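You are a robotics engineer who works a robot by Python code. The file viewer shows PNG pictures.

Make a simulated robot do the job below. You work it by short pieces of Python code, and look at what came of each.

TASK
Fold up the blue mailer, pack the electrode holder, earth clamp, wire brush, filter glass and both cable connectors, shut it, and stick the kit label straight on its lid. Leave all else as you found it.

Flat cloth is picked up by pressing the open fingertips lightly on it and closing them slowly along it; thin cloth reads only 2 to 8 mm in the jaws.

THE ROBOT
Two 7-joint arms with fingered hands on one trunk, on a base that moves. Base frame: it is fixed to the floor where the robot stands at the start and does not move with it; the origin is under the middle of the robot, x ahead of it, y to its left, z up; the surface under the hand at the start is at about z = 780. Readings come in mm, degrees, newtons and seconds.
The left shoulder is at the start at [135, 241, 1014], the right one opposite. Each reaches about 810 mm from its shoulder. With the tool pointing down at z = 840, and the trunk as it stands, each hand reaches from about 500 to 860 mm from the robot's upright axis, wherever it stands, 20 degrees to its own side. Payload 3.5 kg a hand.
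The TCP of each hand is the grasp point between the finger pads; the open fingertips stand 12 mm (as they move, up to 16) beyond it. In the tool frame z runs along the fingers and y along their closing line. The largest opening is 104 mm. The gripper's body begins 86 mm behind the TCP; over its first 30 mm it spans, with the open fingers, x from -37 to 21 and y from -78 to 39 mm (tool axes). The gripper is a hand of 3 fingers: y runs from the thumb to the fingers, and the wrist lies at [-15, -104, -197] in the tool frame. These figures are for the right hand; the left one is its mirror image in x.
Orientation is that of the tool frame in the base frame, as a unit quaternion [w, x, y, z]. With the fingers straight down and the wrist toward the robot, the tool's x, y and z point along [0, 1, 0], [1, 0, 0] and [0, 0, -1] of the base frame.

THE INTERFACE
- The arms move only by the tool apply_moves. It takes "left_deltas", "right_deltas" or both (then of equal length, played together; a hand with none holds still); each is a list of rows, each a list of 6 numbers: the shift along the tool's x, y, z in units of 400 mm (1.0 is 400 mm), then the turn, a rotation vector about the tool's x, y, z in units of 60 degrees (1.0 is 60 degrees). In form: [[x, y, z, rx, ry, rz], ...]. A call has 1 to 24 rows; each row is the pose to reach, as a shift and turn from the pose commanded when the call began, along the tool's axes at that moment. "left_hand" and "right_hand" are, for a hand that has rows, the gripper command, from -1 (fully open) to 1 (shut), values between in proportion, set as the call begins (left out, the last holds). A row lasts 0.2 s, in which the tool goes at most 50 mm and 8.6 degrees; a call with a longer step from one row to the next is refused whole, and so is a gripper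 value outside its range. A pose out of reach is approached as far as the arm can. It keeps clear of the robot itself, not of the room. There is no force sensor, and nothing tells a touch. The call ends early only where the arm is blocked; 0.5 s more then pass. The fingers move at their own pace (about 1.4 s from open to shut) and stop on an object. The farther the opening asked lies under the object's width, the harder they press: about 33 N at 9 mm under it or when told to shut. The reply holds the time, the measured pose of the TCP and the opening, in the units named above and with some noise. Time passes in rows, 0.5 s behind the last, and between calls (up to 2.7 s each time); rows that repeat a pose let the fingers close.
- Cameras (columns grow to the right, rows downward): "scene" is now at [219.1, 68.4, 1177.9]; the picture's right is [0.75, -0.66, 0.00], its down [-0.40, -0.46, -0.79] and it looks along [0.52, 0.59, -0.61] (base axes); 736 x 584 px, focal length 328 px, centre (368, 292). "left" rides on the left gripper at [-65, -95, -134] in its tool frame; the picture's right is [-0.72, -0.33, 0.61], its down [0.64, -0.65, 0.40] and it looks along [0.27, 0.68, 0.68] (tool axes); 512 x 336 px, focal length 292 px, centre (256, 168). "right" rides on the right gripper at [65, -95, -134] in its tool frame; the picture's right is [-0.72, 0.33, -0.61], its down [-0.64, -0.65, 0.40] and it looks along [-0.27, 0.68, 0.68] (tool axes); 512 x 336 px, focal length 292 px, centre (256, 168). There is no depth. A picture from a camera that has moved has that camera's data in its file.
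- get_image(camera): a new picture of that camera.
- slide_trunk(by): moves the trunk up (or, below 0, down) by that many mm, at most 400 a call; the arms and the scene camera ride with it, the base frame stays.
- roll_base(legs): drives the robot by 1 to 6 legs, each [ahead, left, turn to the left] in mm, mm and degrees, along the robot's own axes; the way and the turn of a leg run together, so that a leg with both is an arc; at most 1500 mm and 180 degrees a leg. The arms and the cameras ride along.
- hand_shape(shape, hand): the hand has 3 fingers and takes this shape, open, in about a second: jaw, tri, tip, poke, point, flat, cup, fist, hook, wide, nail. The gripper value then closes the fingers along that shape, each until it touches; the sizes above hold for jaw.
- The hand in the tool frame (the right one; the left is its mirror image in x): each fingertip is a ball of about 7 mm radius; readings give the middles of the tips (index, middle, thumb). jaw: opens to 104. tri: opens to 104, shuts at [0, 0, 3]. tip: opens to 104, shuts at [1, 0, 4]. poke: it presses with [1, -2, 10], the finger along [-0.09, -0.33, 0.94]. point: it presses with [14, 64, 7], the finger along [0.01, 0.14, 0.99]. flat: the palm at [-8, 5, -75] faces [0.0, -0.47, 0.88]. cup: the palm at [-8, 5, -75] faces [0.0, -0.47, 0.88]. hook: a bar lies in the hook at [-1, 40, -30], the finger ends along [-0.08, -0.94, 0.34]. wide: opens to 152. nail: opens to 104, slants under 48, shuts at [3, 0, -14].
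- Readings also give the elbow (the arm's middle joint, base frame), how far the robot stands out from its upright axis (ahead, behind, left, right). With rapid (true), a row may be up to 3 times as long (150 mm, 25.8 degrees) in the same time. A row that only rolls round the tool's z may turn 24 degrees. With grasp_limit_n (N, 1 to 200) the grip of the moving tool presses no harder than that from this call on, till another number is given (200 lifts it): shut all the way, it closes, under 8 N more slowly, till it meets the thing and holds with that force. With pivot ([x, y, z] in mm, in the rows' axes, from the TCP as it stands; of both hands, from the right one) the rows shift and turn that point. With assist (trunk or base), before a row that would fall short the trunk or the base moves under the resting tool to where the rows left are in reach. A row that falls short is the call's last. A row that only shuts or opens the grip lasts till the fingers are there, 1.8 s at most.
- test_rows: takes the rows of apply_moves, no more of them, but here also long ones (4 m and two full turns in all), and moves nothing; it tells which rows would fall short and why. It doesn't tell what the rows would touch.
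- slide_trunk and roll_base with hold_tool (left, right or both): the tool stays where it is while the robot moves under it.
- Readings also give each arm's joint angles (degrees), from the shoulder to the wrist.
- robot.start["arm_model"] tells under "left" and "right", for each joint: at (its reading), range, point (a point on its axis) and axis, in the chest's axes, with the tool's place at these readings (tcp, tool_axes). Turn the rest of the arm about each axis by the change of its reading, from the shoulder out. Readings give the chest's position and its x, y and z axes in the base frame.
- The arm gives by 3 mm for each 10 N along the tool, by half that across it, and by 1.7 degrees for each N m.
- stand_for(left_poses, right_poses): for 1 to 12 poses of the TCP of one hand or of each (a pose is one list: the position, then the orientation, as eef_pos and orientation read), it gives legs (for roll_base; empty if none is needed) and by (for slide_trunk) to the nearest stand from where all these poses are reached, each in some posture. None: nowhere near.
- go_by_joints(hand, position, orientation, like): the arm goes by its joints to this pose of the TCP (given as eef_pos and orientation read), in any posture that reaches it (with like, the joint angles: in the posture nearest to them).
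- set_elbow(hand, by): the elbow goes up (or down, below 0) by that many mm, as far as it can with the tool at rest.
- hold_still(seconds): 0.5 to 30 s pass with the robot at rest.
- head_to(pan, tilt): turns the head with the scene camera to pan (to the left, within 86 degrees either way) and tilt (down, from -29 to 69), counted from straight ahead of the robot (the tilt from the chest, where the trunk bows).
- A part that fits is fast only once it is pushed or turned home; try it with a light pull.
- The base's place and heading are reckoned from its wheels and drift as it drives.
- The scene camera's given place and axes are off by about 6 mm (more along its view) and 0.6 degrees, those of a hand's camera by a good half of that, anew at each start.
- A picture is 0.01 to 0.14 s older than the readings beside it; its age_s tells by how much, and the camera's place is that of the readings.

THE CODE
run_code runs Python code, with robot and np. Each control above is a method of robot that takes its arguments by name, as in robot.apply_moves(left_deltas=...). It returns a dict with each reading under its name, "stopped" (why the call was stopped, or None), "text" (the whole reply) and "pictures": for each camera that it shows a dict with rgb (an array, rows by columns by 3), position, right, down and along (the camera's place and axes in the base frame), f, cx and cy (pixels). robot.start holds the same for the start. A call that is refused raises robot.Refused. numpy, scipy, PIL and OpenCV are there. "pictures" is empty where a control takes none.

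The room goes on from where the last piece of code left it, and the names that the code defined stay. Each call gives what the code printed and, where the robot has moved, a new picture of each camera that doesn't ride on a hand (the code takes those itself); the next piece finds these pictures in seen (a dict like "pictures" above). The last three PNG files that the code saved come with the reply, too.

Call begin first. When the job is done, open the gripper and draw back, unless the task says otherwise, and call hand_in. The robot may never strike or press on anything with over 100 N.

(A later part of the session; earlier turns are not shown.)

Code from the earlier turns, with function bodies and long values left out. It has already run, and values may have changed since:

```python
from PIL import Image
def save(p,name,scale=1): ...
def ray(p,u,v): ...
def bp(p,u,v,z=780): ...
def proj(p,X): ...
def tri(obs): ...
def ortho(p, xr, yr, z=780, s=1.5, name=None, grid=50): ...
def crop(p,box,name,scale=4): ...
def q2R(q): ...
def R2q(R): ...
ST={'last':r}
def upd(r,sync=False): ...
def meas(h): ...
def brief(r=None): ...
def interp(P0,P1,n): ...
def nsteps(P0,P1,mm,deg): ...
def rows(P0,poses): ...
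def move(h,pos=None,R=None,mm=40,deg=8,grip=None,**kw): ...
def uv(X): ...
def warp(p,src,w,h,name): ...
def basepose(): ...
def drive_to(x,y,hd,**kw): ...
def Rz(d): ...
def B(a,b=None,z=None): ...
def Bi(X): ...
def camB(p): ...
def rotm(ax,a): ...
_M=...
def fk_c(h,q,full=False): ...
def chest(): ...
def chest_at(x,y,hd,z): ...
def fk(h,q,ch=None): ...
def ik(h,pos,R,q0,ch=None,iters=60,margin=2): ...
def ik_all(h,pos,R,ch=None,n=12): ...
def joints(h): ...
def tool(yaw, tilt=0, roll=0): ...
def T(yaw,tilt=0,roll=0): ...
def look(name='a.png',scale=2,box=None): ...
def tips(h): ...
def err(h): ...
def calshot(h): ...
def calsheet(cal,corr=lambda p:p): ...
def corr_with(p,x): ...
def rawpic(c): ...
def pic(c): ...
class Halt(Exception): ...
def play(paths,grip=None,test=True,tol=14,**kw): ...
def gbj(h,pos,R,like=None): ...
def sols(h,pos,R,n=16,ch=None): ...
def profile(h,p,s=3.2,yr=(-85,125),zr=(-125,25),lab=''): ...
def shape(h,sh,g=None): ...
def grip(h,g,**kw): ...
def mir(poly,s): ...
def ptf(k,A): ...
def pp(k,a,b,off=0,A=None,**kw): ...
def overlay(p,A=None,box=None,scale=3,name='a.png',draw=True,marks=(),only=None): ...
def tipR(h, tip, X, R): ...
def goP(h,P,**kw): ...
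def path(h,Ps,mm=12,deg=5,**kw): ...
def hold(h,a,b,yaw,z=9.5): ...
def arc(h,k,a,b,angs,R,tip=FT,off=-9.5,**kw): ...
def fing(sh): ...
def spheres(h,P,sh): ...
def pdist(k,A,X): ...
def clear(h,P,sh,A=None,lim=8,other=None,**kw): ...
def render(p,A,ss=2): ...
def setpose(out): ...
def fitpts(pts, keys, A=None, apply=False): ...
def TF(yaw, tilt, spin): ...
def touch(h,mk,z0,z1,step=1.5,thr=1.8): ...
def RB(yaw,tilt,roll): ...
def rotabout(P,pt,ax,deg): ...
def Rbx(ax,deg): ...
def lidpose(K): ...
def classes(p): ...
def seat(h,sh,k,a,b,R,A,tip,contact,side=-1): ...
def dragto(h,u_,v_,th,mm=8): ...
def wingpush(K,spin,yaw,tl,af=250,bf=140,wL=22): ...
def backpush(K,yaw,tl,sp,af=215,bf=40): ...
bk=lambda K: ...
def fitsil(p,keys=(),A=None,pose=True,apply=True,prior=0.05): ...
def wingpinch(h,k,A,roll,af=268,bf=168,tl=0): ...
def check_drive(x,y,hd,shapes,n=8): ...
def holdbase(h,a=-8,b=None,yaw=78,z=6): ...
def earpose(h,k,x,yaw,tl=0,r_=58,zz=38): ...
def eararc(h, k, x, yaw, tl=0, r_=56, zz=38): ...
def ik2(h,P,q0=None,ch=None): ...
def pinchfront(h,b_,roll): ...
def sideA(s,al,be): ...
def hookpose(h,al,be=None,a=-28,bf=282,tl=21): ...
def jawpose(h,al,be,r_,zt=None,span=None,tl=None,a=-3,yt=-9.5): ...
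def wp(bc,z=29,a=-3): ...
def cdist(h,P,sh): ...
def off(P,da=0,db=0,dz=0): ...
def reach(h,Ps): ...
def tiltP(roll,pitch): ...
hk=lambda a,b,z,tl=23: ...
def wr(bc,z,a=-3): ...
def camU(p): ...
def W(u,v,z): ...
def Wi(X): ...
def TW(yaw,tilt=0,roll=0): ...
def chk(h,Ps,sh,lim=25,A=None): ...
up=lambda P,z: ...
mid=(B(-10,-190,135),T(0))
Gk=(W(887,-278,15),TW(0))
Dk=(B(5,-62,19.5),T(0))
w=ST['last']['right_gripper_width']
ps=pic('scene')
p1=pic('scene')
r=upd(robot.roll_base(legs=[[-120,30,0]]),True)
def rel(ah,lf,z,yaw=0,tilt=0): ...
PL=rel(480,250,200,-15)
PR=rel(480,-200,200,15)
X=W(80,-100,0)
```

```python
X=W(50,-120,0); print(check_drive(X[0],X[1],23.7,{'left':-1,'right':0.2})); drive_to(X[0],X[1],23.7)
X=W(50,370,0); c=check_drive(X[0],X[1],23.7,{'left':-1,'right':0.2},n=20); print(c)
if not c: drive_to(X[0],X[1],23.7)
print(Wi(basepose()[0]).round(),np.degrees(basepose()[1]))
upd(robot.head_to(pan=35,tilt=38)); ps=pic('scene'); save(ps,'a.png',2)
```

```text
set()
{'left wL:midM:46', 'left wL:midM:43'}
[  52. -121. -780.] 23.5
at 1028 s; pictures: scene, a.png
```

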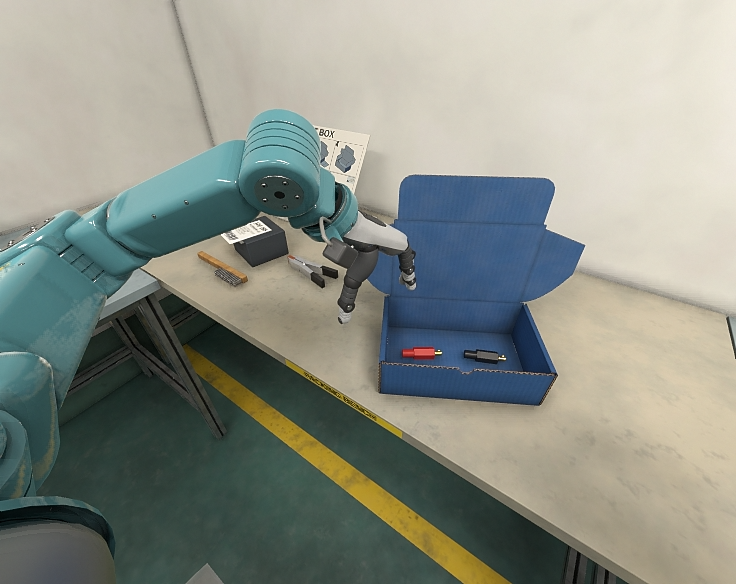

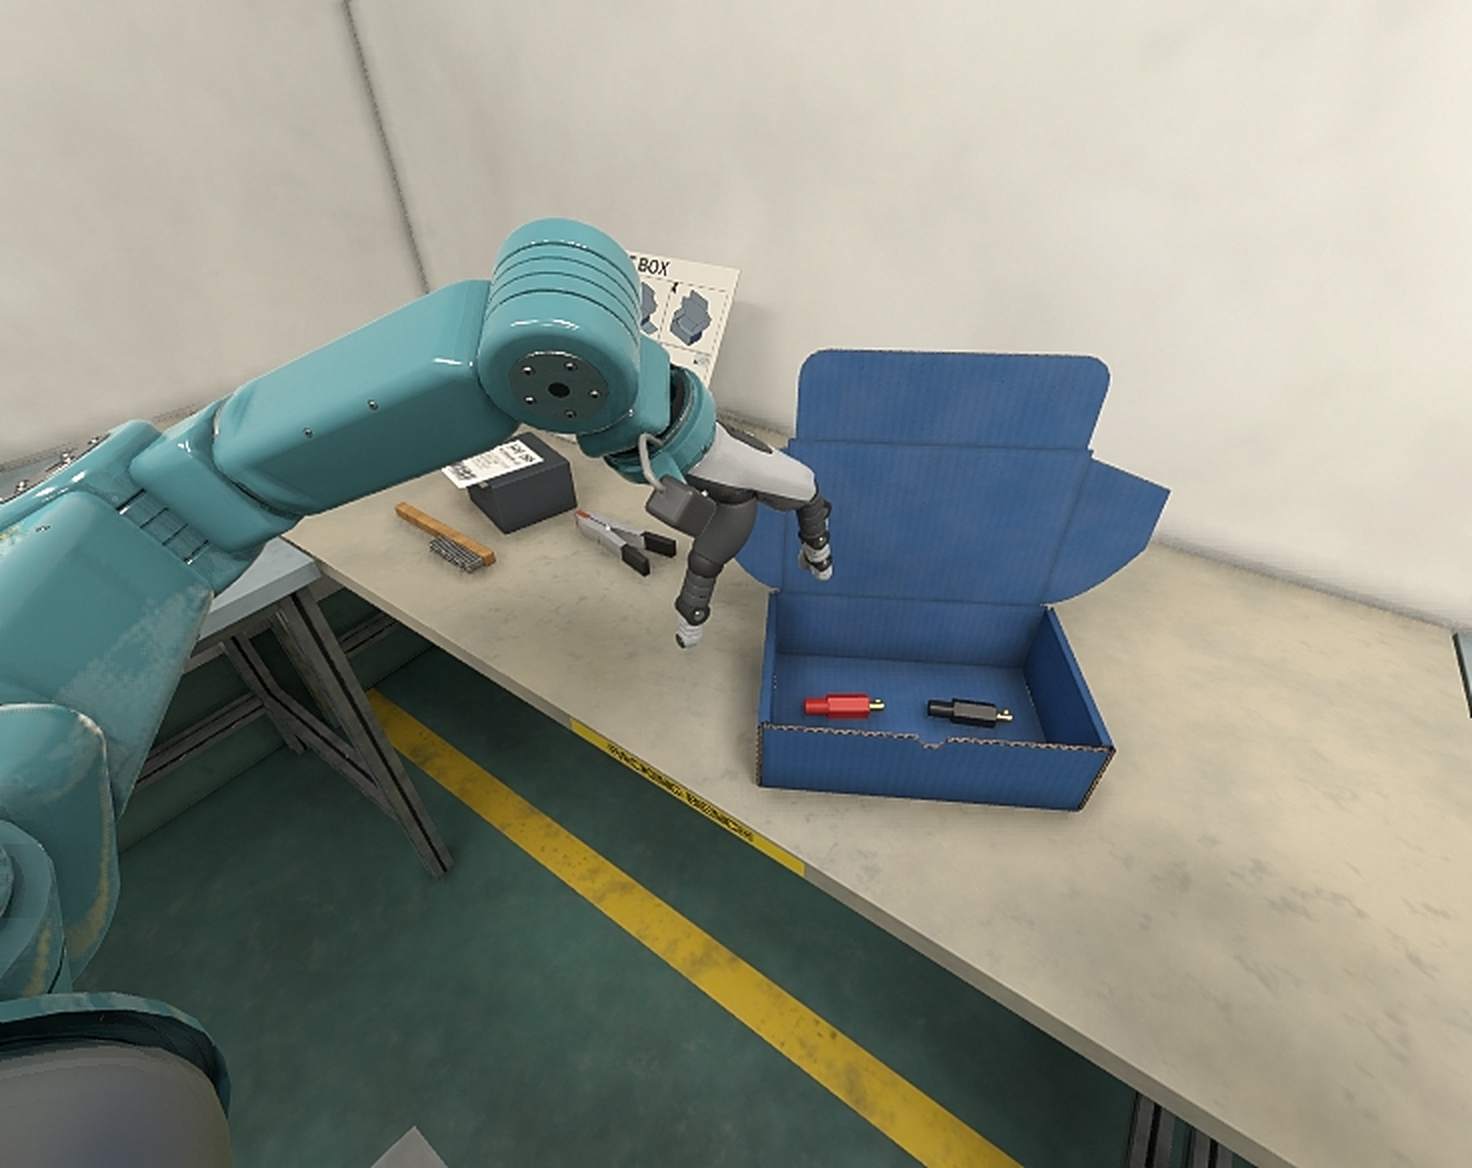

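```python
upd(robot.head_to(pan=80,tilt=30)); pA=pic('scene')
X=W(40,180,0); drive_to(X[0],X[1],23.7); pB=pic('scene'); save(pA,'a.png',2); save(pB,'b.png',2)
print(Wi(ST['last']['left_elbow']).round())
```

```text
[274. 696. 290.]
at 1035 s; pictures: scene, a.png, b.png
```

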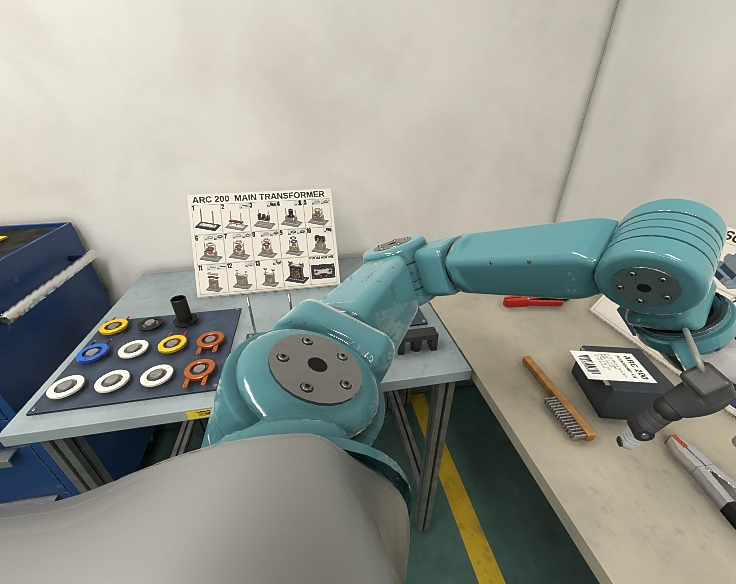

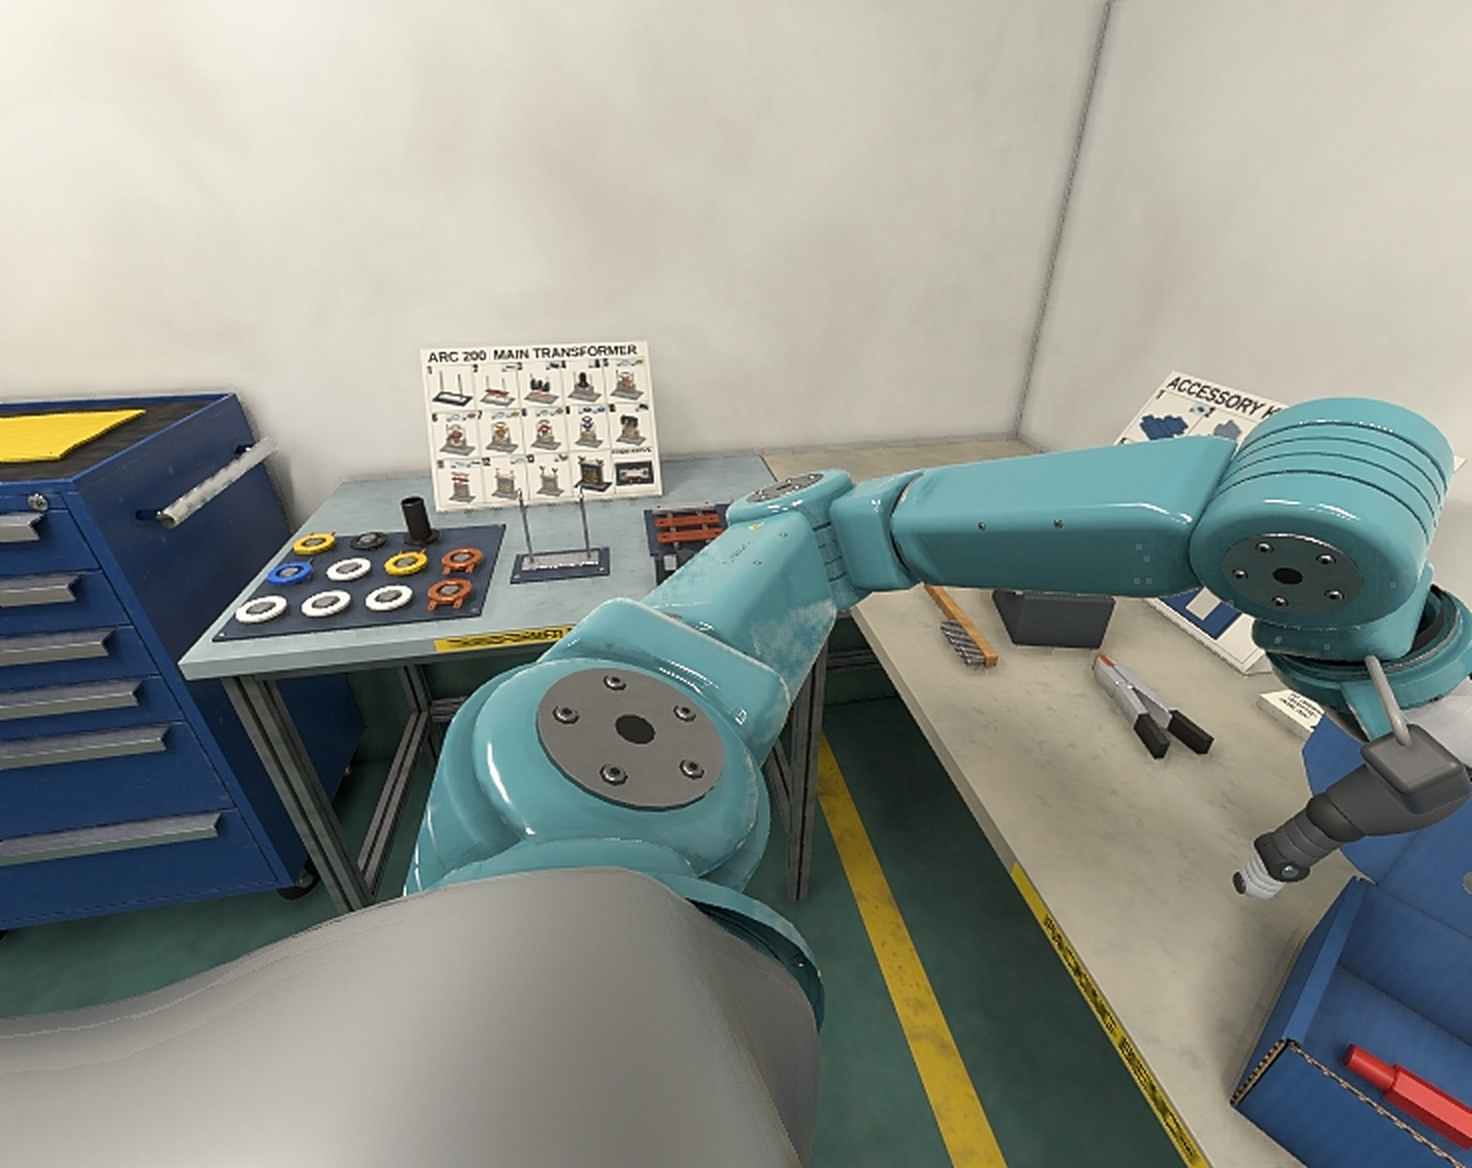

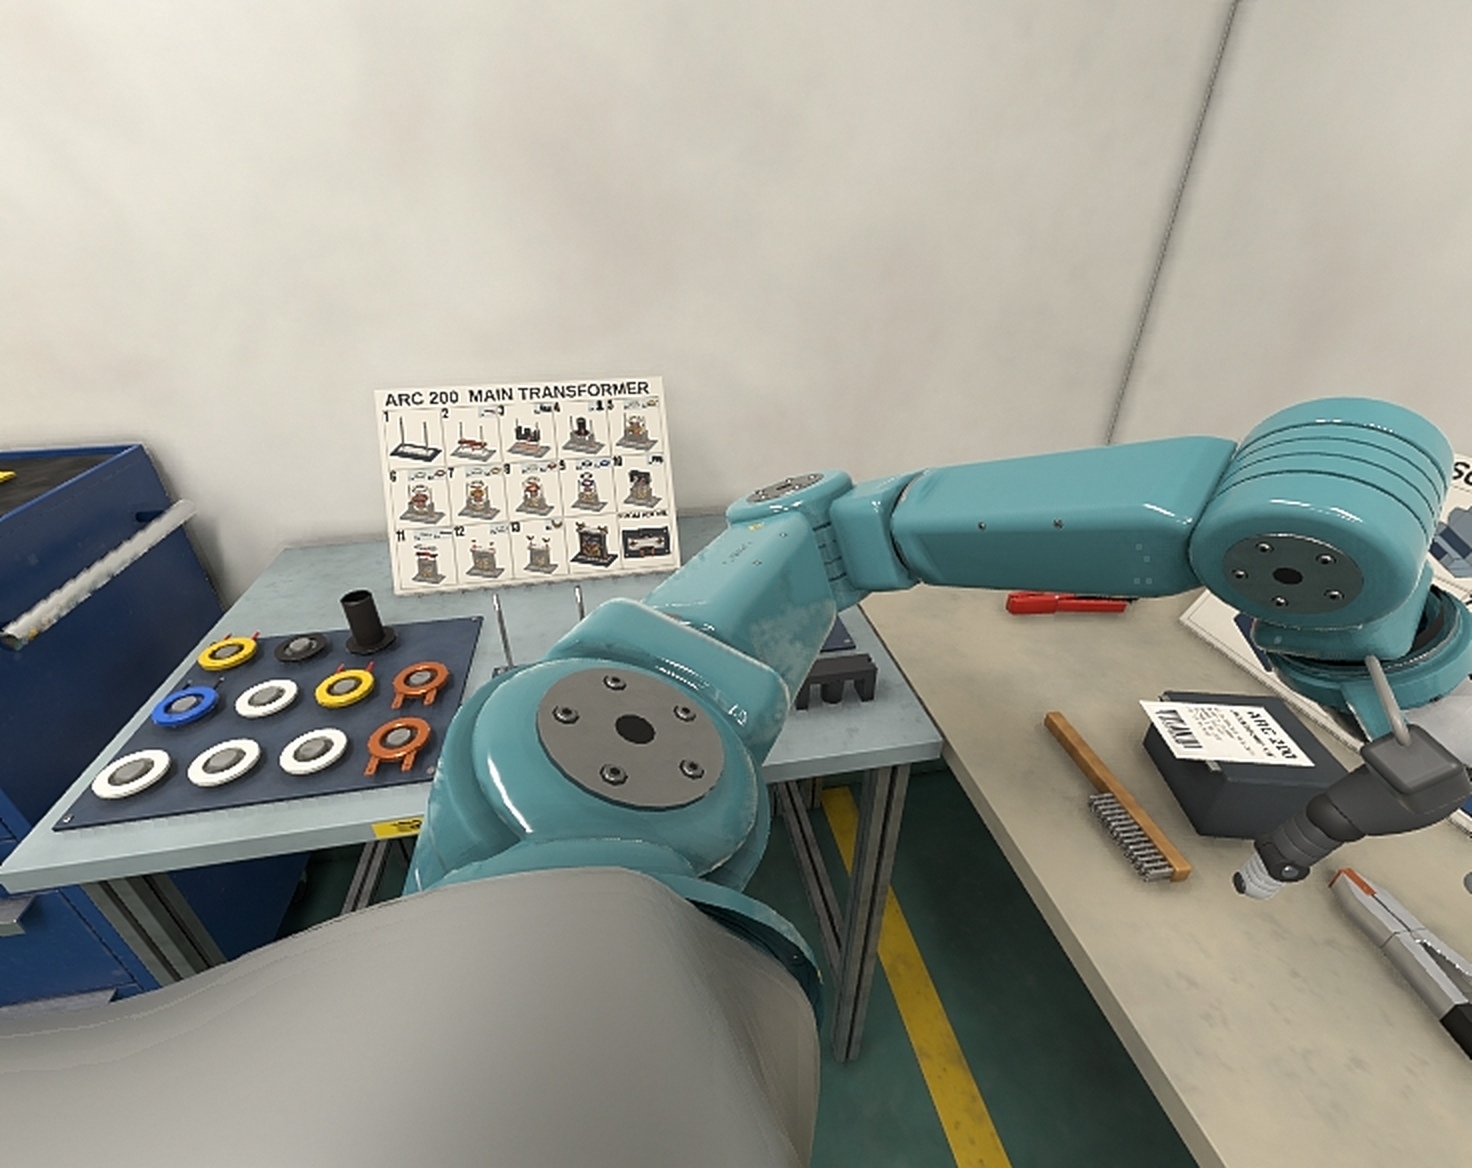

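```python
for n,a,b in (('rod1',(519,490),(496,596)),('rod2',(580,486),(577,588)),('card',(648,341),(662,377)),('tube',(413,500),(357,597))):
    X,res=tri([(pA,a[0]/2,a[1]/2),(pB,b[0]/2,b[1]/2)]); print(n,Wi(X).round(),res)
print('edge',Wi(bp(pB,943/2,740/2,780)).round(), 'holder',Wi(bp(pB,1008/2,602/2,795)).round())
# reach by own IK for several stands
for yaw in (90,-90):
  for (u,v,hd,z) in ((130,400,25,1112),(150,420,35,1112),(150,420,25,1020),(150,430,45,1112),(170,430,10,1020),(170,430,0,1020)):
    X=W(u,v,0); ch=chest_at(X[0],X[1],23.7+hd,z); out=ik_all('left',W(765,980,17),TW(yaw),ch,n=8)
    print(yaw,(u,v,hd,z),[(round(m),q.round().tolist()) for m,q in out[:1]])
```

```text
rod1 [  1. 939. 127.] [1.2 1.2]
rod2 [ 89. 946. 125.] [2.5 2.5]
card [ 223. 1399.  251.] [2.6 2.6]
tube [-187. 1046.   79.] [1.7 1.7]
edge [465. 772.   0.] holder [665. 999.  15.]
90 (130, 400, 25, 1112) []
90 (150, 420, 35, 1112) []
90 (150, 420, 25, 1020) []
90 (150, 430, 45, 1112) []
90 (170, 430, 10, 1020) [(15, [83.0, -8.0, 38.0, 63.0, -68.0, -87.0, 43.0])]
90 (170, 430, 0, 1020) [(22, [75.0, 4.0, 38.0, 76.0, -59.0, -93.0, 36.0])]
-90 (130, 400, 25, 1112) []
-90 (150, 420, 35, 1112) []
-90 (150, 420, 25, 1020) []
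-90 (150, 430, 45, 1112) []
-90 (170, 430, 10, 1020) []
-90 (170, 430, 0, 1020) []
at 1035 s; pictures: none, as the robot has not moved
```

```python
for tl,ro in ((15,25),(15,-25),(20,35),(10,40)):
  R=TW(90,tl,ro); print('tilt',tl,'roll',ro,'z dir',(Rz(23.7).T@R[:,2]).round(2))
  for (u,v,hd,z) in ((130,400,0,1112),(130,400,15,1112),(150,420,30,1112),(150,420,15,1020),(150,420,45,1020)):
    X=W(u,v,0); ch=chest_at(X[0],X[1],23.7+hd,z); out=ik_all('left',W(765,980,17),R,ch,n=8)
    print('  ',(u,v,hd,z),[(round(m),q.round().tolist()) for m,q in out[:1]])
print(_M['left']['rng'].T)
```

```text
tilt 15 roll 25 z dir [-0.4  0.3 -0.9]
   (130, 400, 0, 1112) []
   (130, 400, 15, 1112) []
   (150, 420, 30, 1112) []
   (150, 420, 15, 1020) []
   (150, 420, 45, 1020) []
tilt 15 roll -25 z dir [ 0.4  0.3 -0.9]
   (130, 400, 0, 1112) [(40, [49.0, 26.0, -1.0, 66.0, -27.0, -75.0, 94.0])]
   (130, 400, 15, 1112) [(30, [69.0, 7.0, -12.0, 35.0, -38.0, -64.0, 101.0])]
   (150, 420, 30, 1112) []
   (150, 420, 15, 1020) [(22, [90.0, 37.0, -73.0, 76.0, 18.0, -93.0, 121.0])]
   (150, 420, 45, 1020) []
tilt 20 roll 35 z dir [-0.5  0.3 -0.8]
   (130, 400, 0, 1112) []
   (130, 400, 15, 1112) []
   (150, 420, 30, 1112) []
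   (150, 420, 15, 1020) []
   (150, 420, 45, 1020) []
tilt 10 roll 40 z dir [-0.6  0.2 -0.8]
   (130, 400, 0, 1112) []
   (130, 400, 15, 1112) []
   (150, 420, 30, 1112) []
   (150, 420, 15, 1020) []
   (150, 420, 45, 1020) []
[[ -66.  -23. -147.    2. -164. -115. -172.]
 [ 170.  147.  147.  144.  164.  115.  172.]]
at 1035 s; pictures: none, as the robot has not moved
```

```python
X=W(40,410,0); c=check_drive(X[0],X[1],23.7,{'left':-1,'right':0.2},n=20); print(c)
drive_to(X[0],X[1],23.7)
PR=rel(470,-20,170,25); print(chk('right',[PR],0.2,50),reach('right',[PR])); path('right',[PR],mm=35,deg=8)
X=W(135,410,0); c=check_drive(X[0],X[1],23.7,{'left':-1,'right':0.2}); print(c)
if not c: drive_to(X[0],X[1],23.7)
print(Wi(basepose()[0]).round(),np.degrees(basepose()[1]))
upd(robot.head_to(pan=30,tilt=42)); ps=pic('scene'); save(ps,'a.png',2); save(pic('left'),'b.png',2)
```

```text
set()
[] ok
set()
[ 142.  406. -780.] 23.8
at 1048 s; pictures: scene, a.png, b.png
```

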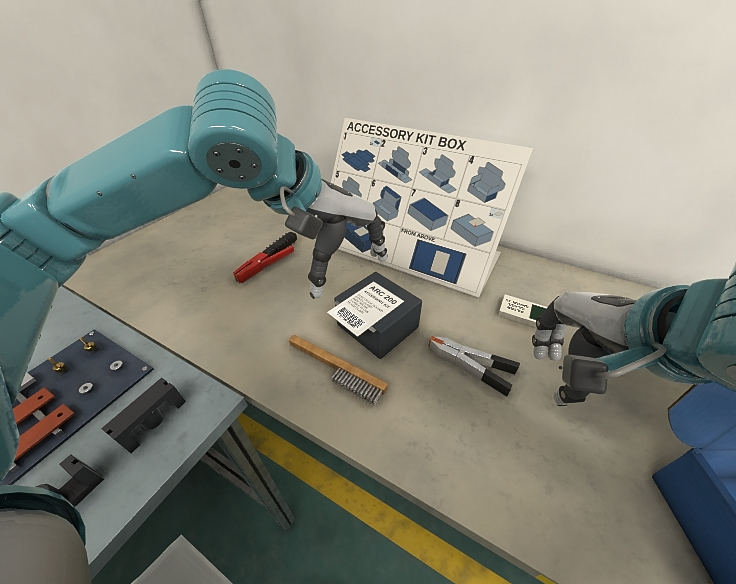

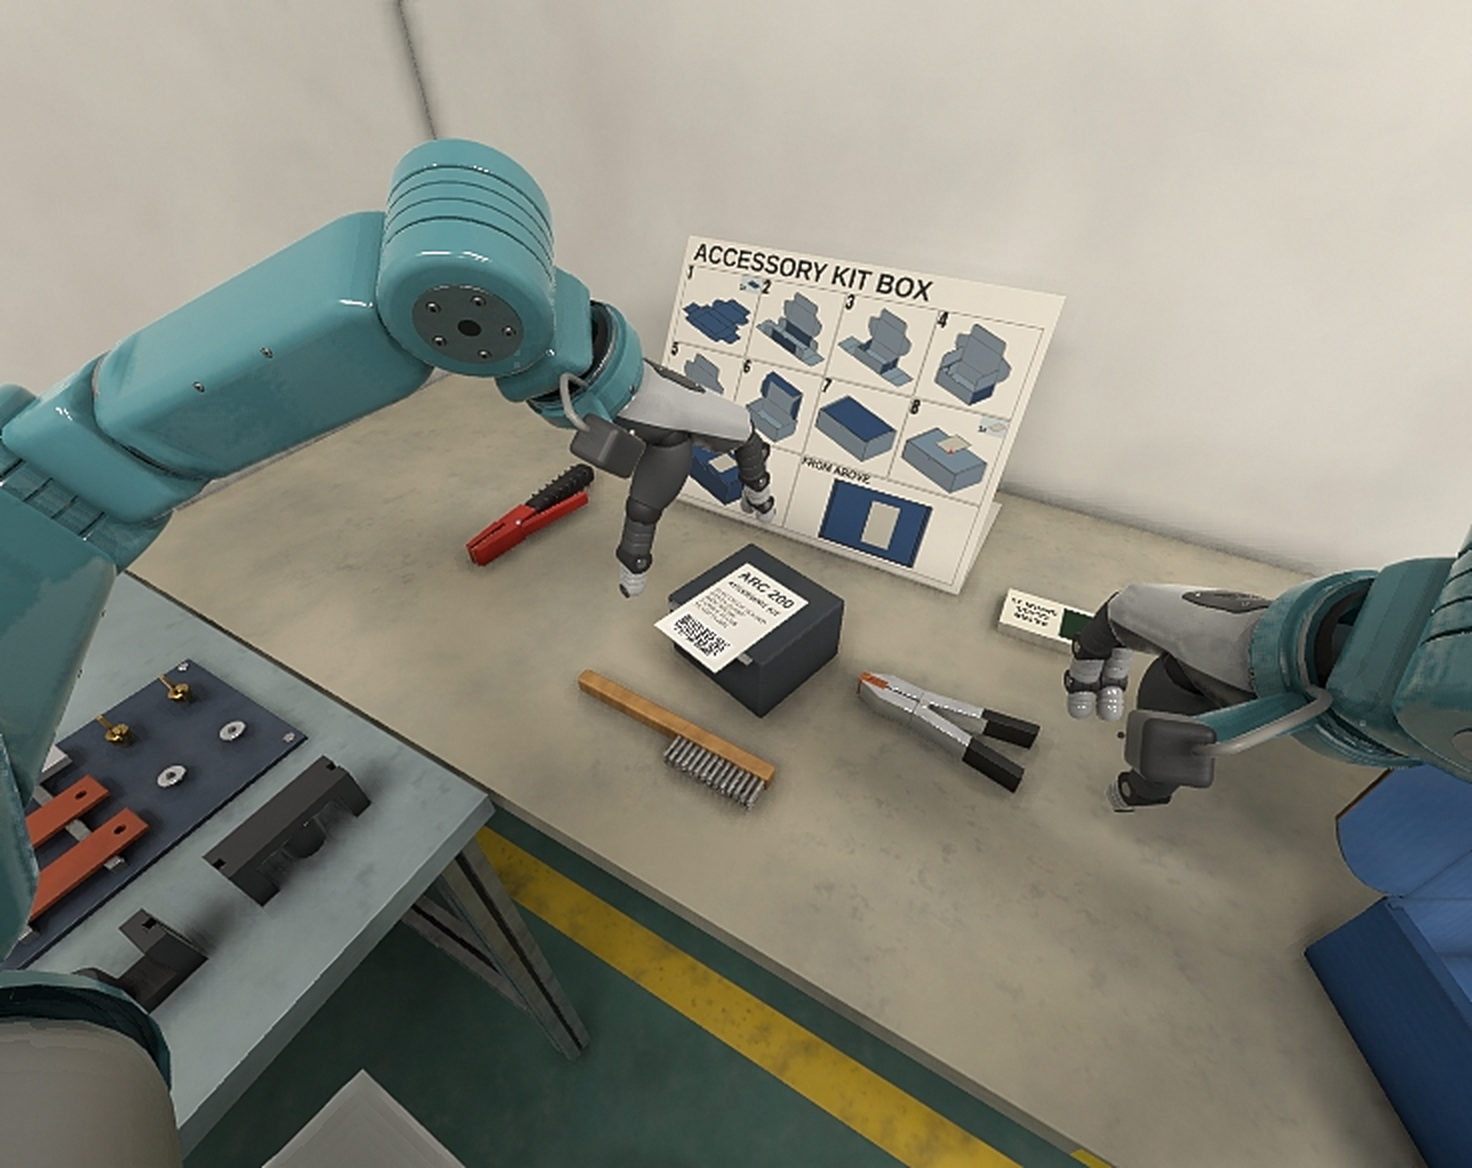

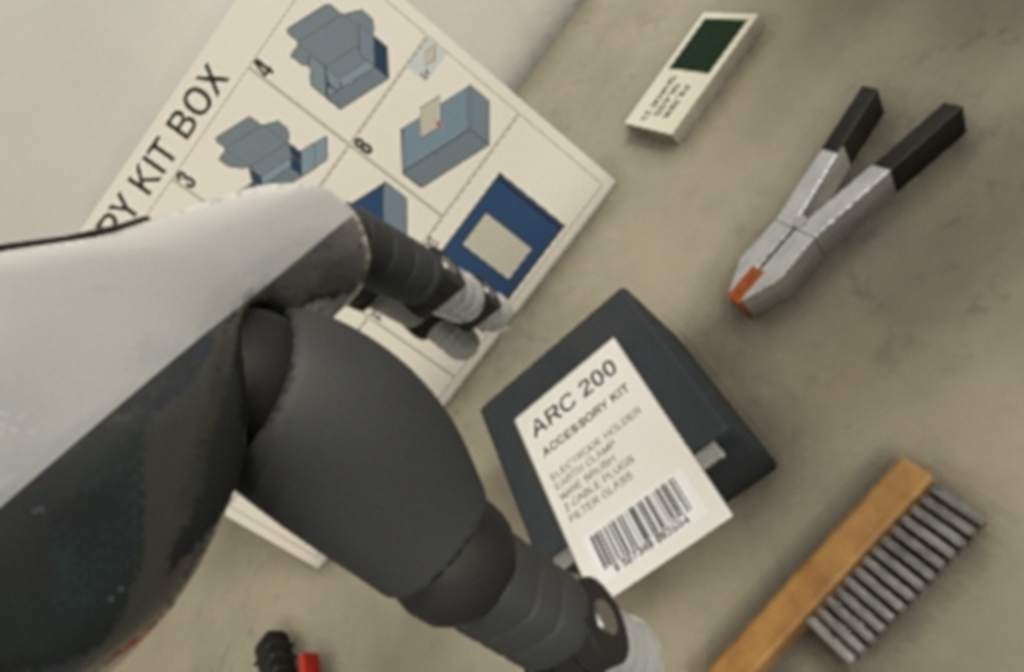

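```python
KEEP={'ps_left':ps,'pl_label':pic('left')}
ortho(camU(ps),(640,900),(900,1080),797,4,'a.png',grid=20)
RH=TW(90,15,-25); PH=(W(740,975,130),RH)
Pm=(W(660,850,190),TW(35,5,-10))
print(reach('left',[Pm,PH,(W(765,985,17),RH)]))
for P in (Pm,PH):
    q,e=ik2('left',P); print(q.round(),round(e,1))
```

```text
ok
[ 68.  85. -45. 119.  57. -77.  73.] 0.0
[ 67.  60. -50.  88.  16. -97. 116.] 0.1
at 1051 s; pictures: scene, a.png
```

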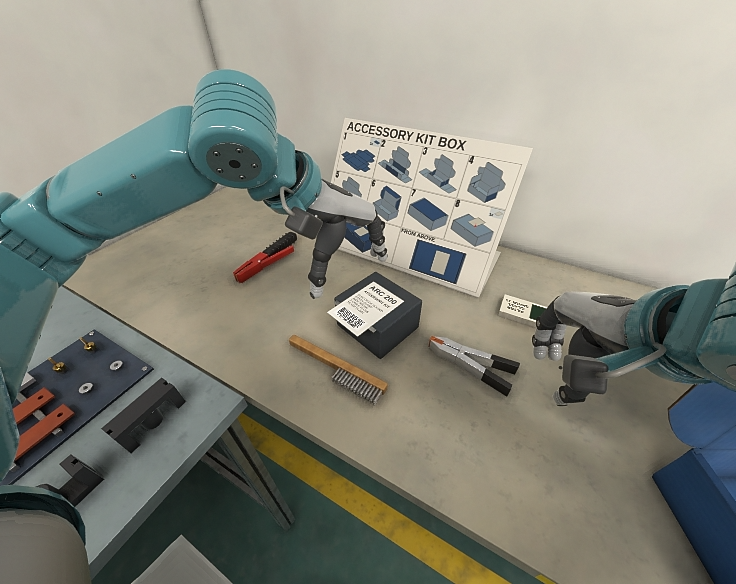

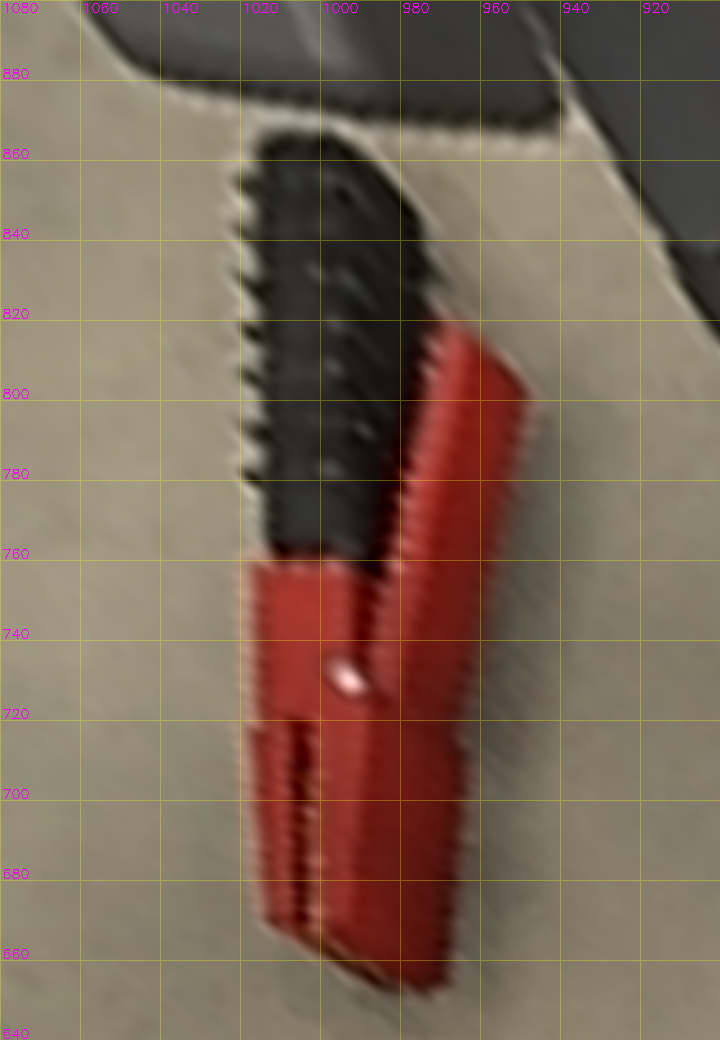

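```python
path('left',[Pm,PH],mm=35,deg=8,grip={'left':-0.6}); print(joints('left'),Wi(ST['last']['left_elbow']).round())
pl=pic('left'); save(pl,'a.png',2); ortho(camU(pl),(640,900),(900,1080),803,4,'b.png',grid=20);
```

```text
[ 67.5  60.2 -50.5  88.6  16.8 -96.9 116.1] [387. 898. 245.]
at 1057 s; pictures: scene, a.png, b.png
```

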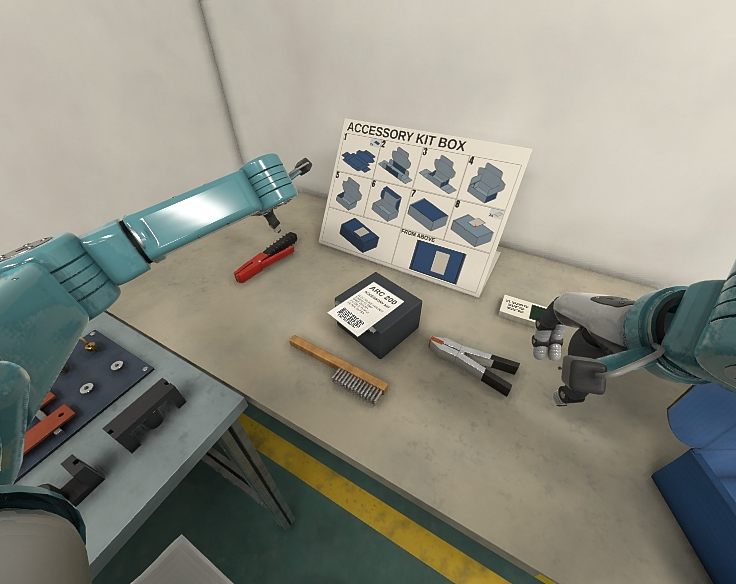

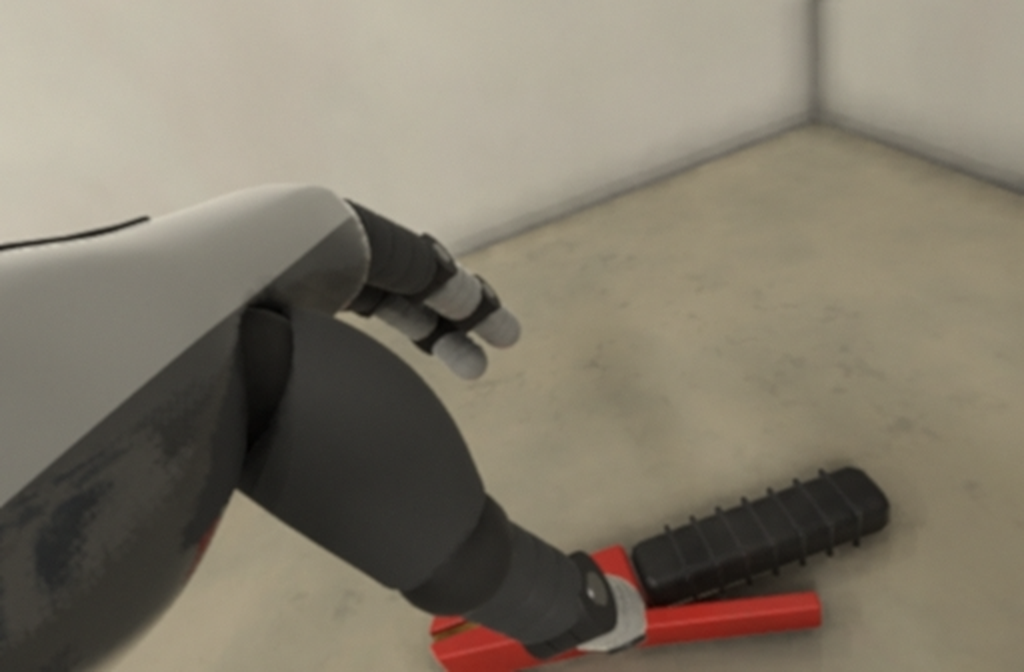

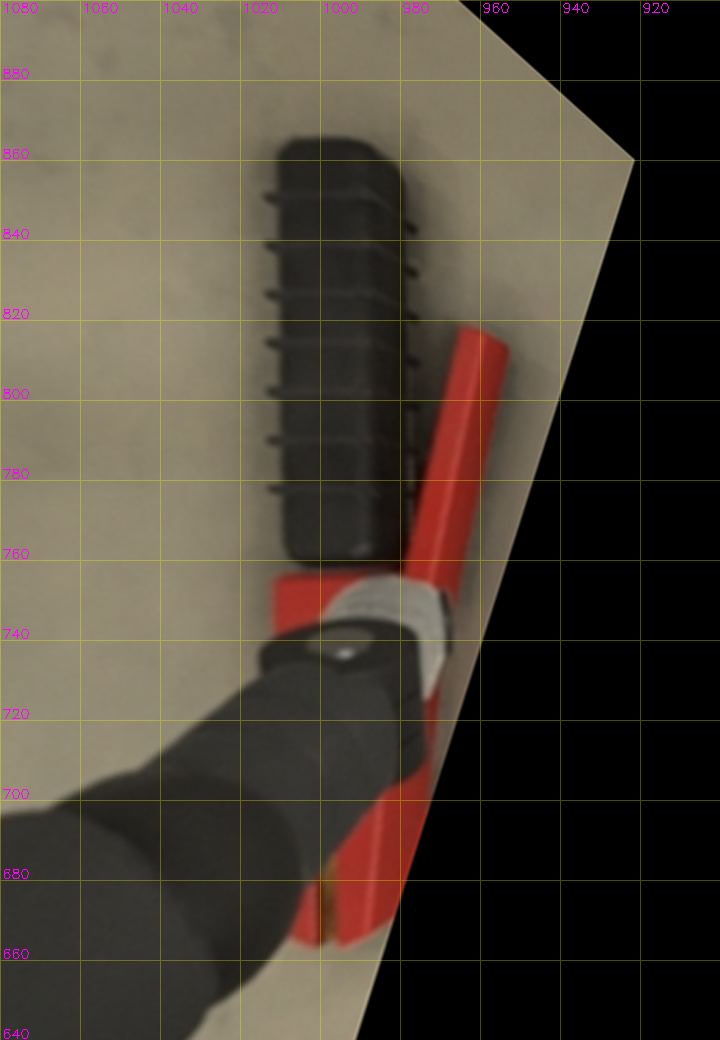

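```python
def opix(p,u,v,z): return tuple(proj(p,np.r_[(Rz(23.7)@np.array([u,v,0.]))[:2],z]))
ps=KEEP['ps_left']
for a,b in (((818,963),(821,969)),((756,1011),(759,1017)),((665,1007),(670,1015))):
    X,res=tri([(pl,)+opix(pl,*a,803),(ps,)+opix(ps,*b,797)]); print(Wi(X).round(1),res)
RH=TW(88,10,-25); GH=(W(746,989,17.5),RH)
print(reach('left',[up(GH,70),GH]))
S,n=spheres('left',GH,-0.15); i=(S[:,2]-S[:,3]).argmin(); print(n[i],(S[i,2]-S[i,3]).round(1))
path('left',[(W(735,985,60),RH)],mm=20,deg=5,grip={'left':-0.25})
pl=pic('left'); save(pl,'a.png',2); ortho(camU(pl),(640,900),(900,1080),803,4,'b.png',grid=20); print([Wi(B(t)).round(1) for t in tips('left')])
```

```text
[818.5 965.3  19.7] [0.8 0.8]
[ 756.  1013.    20.3] [0.1 0.1]
[ 665.1 1006.8   23.6] [0.2 0.2]
ok
thT 1.8
[array([ 738.2, 1020.7,   63.9]), array([ 722.4, 1022.8,   57.1]), array([735.8, 948.7,  51.3])]
at 1059 s; pictures: scene, a.png, b.png
```

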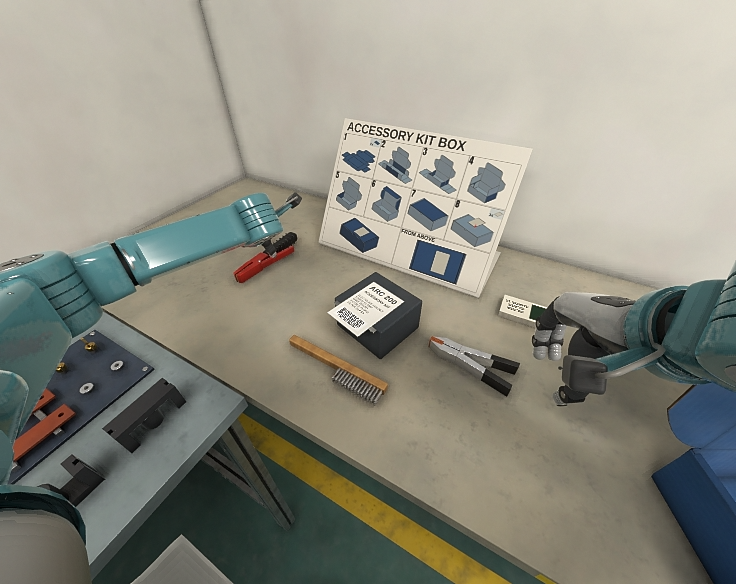

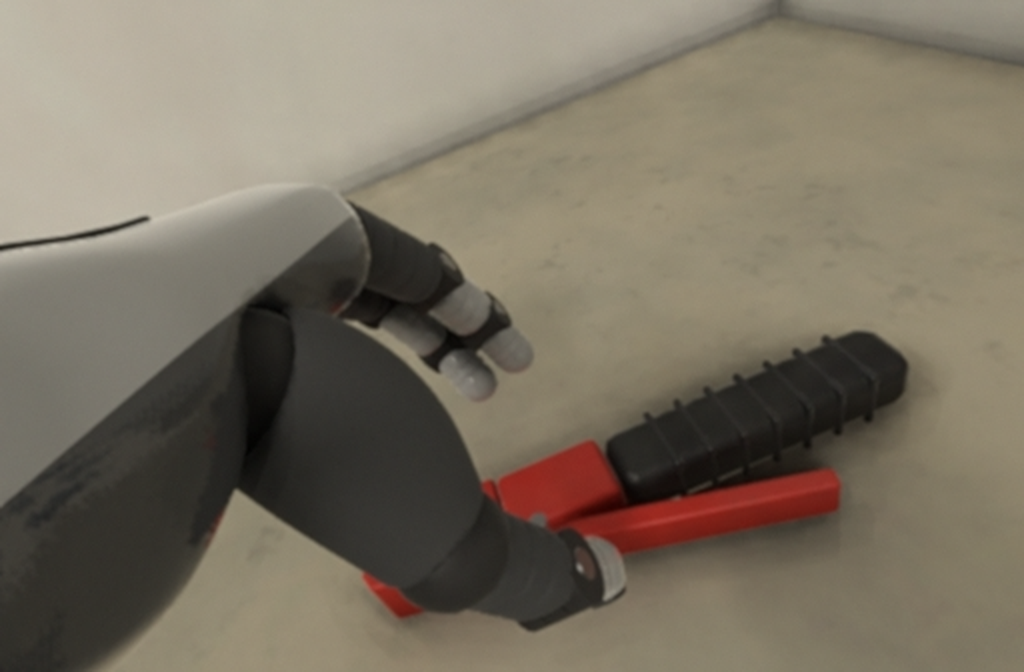

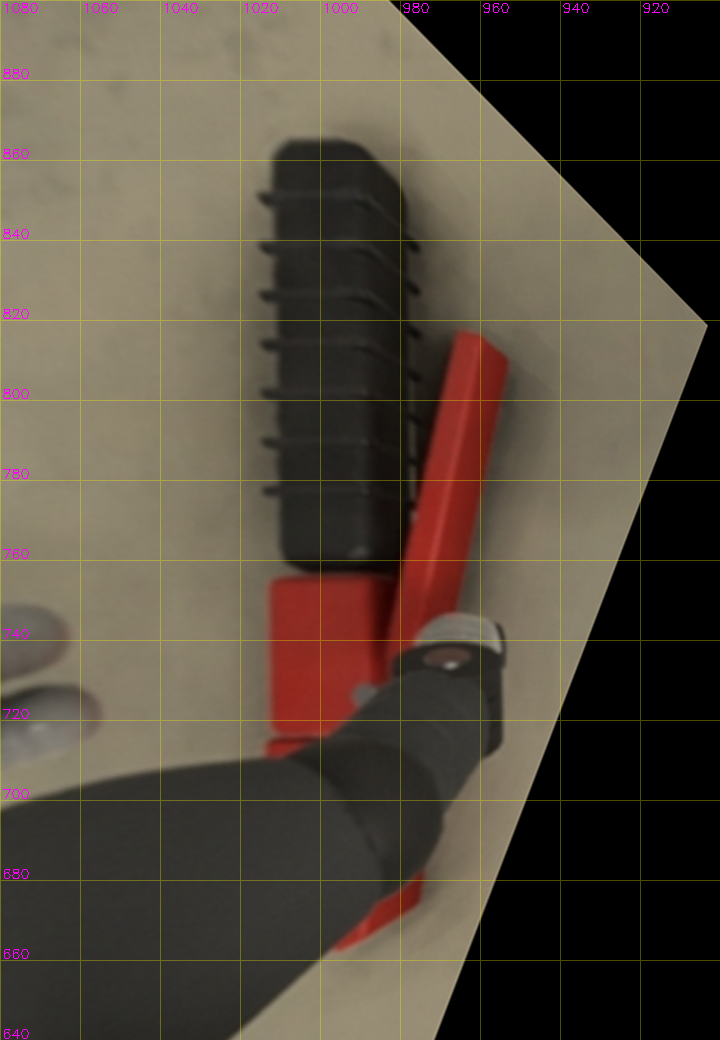

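```python
RH=TW(88,4,-25); GH=(W(749,992,14.5),RH)
path('left',[up(GH,42),GH],mm=8,deg=4); print(err('left'),[Wi(B(t)).round(1) for t in tips('left')])
grip('left',1,grasp_limit_n=30); upd(robot.hold_still(seconds=0.5)); print(ST['last']['left_gripper_width'],err('left'))
path('left',[up(GH,45)],mm=6); upd(robot.hold_still(seconds=0.5)); print(ST['last']['left_gripper_width'],err('left'))
save(pic('left'),'a.png',2); look('b.png',5,box=(190,170,390,320));
```

```text
(array([-2.6,  1.4,  0.3]), array([ 0. , -0.2,  0.2])) [array([ 753.1, 1030.7,   17.1]), array([ 738. , 1032.9,    9.4]), array([748.5, 951.3,   9.5])]
30.9 (array([-2.3,  1.4,  0.4]), array([ 0.1, -0.3,  0.1]))
26.0 (array([-2.2,  0.9,  0.1]), array([ 0.1, -0.1,  0. ]))
at 1064 s; pictures: scene, a.png, b.png
```

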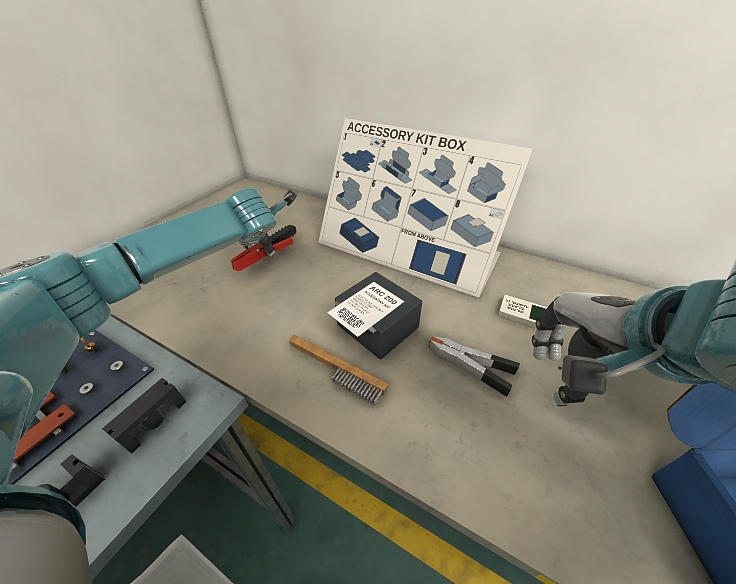

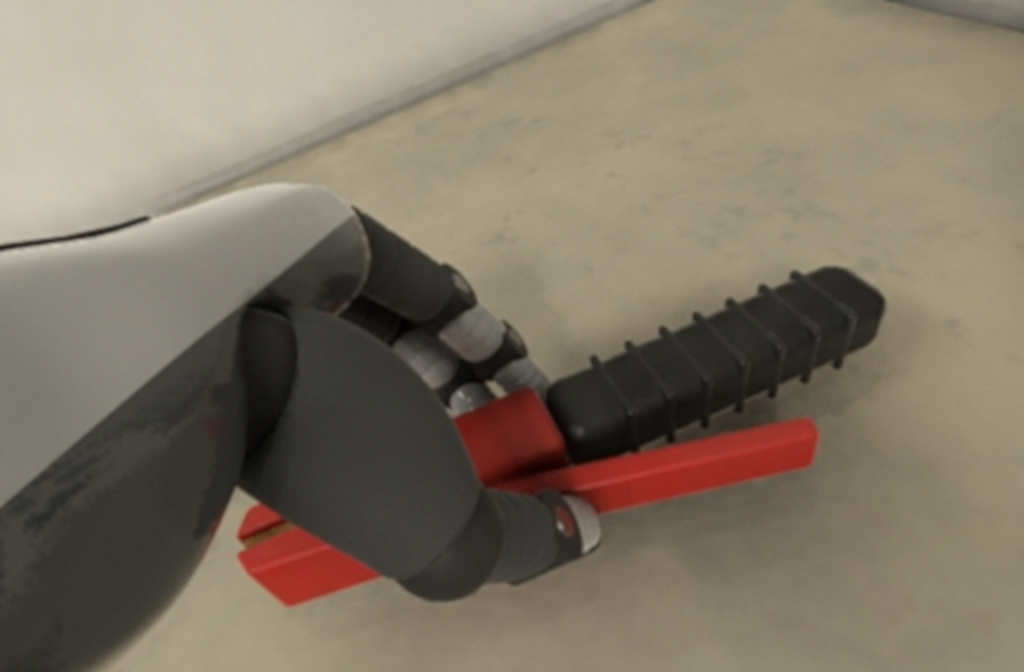

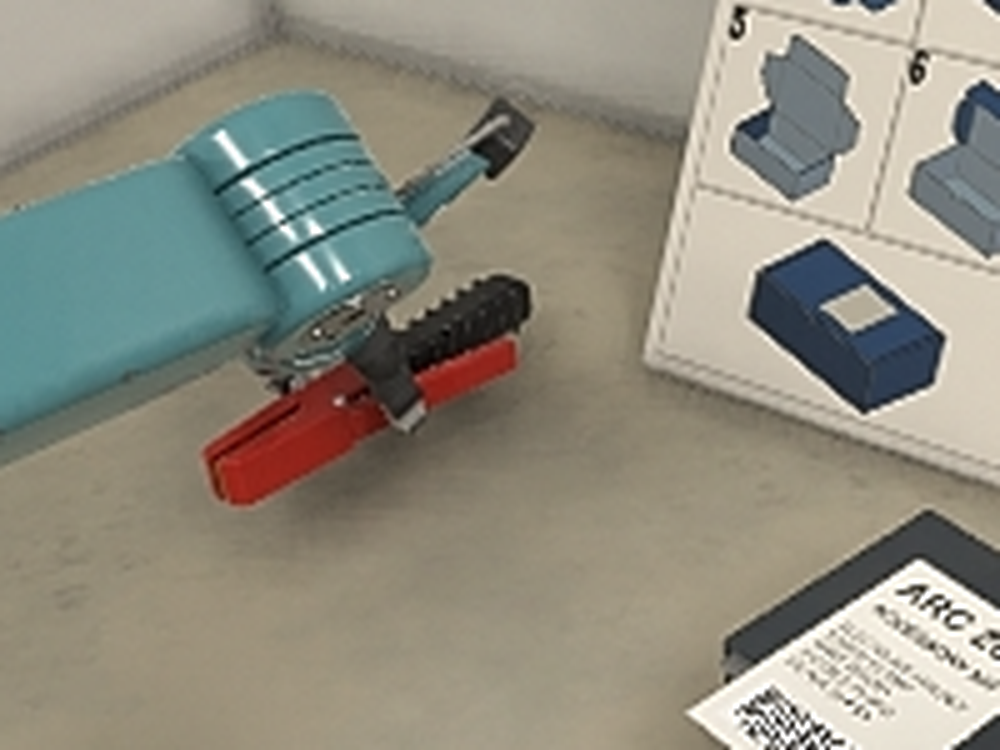

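```python
p0=pic('left'); t0=ST['last']['left_fingertips']
upd(robot.hold_still(seconds=4)); p1=pic('left'); print(ST['last']['left_gripper_width'],t0,ST['last']['left_fingertips'])
ps=pic('scene')
for n,a,b in (('lever',(808/2,420/2),(190+510/5,170+340/5)),('nose',(240/2,553/2),(190+215/5,170+460/5)),('end',(835/2,268/2),(190+505/5,170+277/5))):
    X,res=tri([(p0,)+a,(ps,)+b]); print(n,Wi(X).round(1),res)
Image.fromarray(np.vstack([p0['rgb'][100:],p1['rgb'][100:]])).resize((1024,944)).save('a.png')
```

```text
25.9 [[-6.2, 21.7, 3.9], [11.2, 21.0, 3.0], [0.4, -25.8, 2.7]] [[-6.2, 21.7, 3.9], [11.7, 19.8, 2.8], [0.6, -25.2, 3.6]]
lever [822.  966.2  37.8] [0.2 0.2]
nose [663.8 990.5  58.8] [0.2 0.2]
end [ 875.2 1018.    29.6] [1.6 1.6]
at 1068 s; pictures: scene, a.png
```

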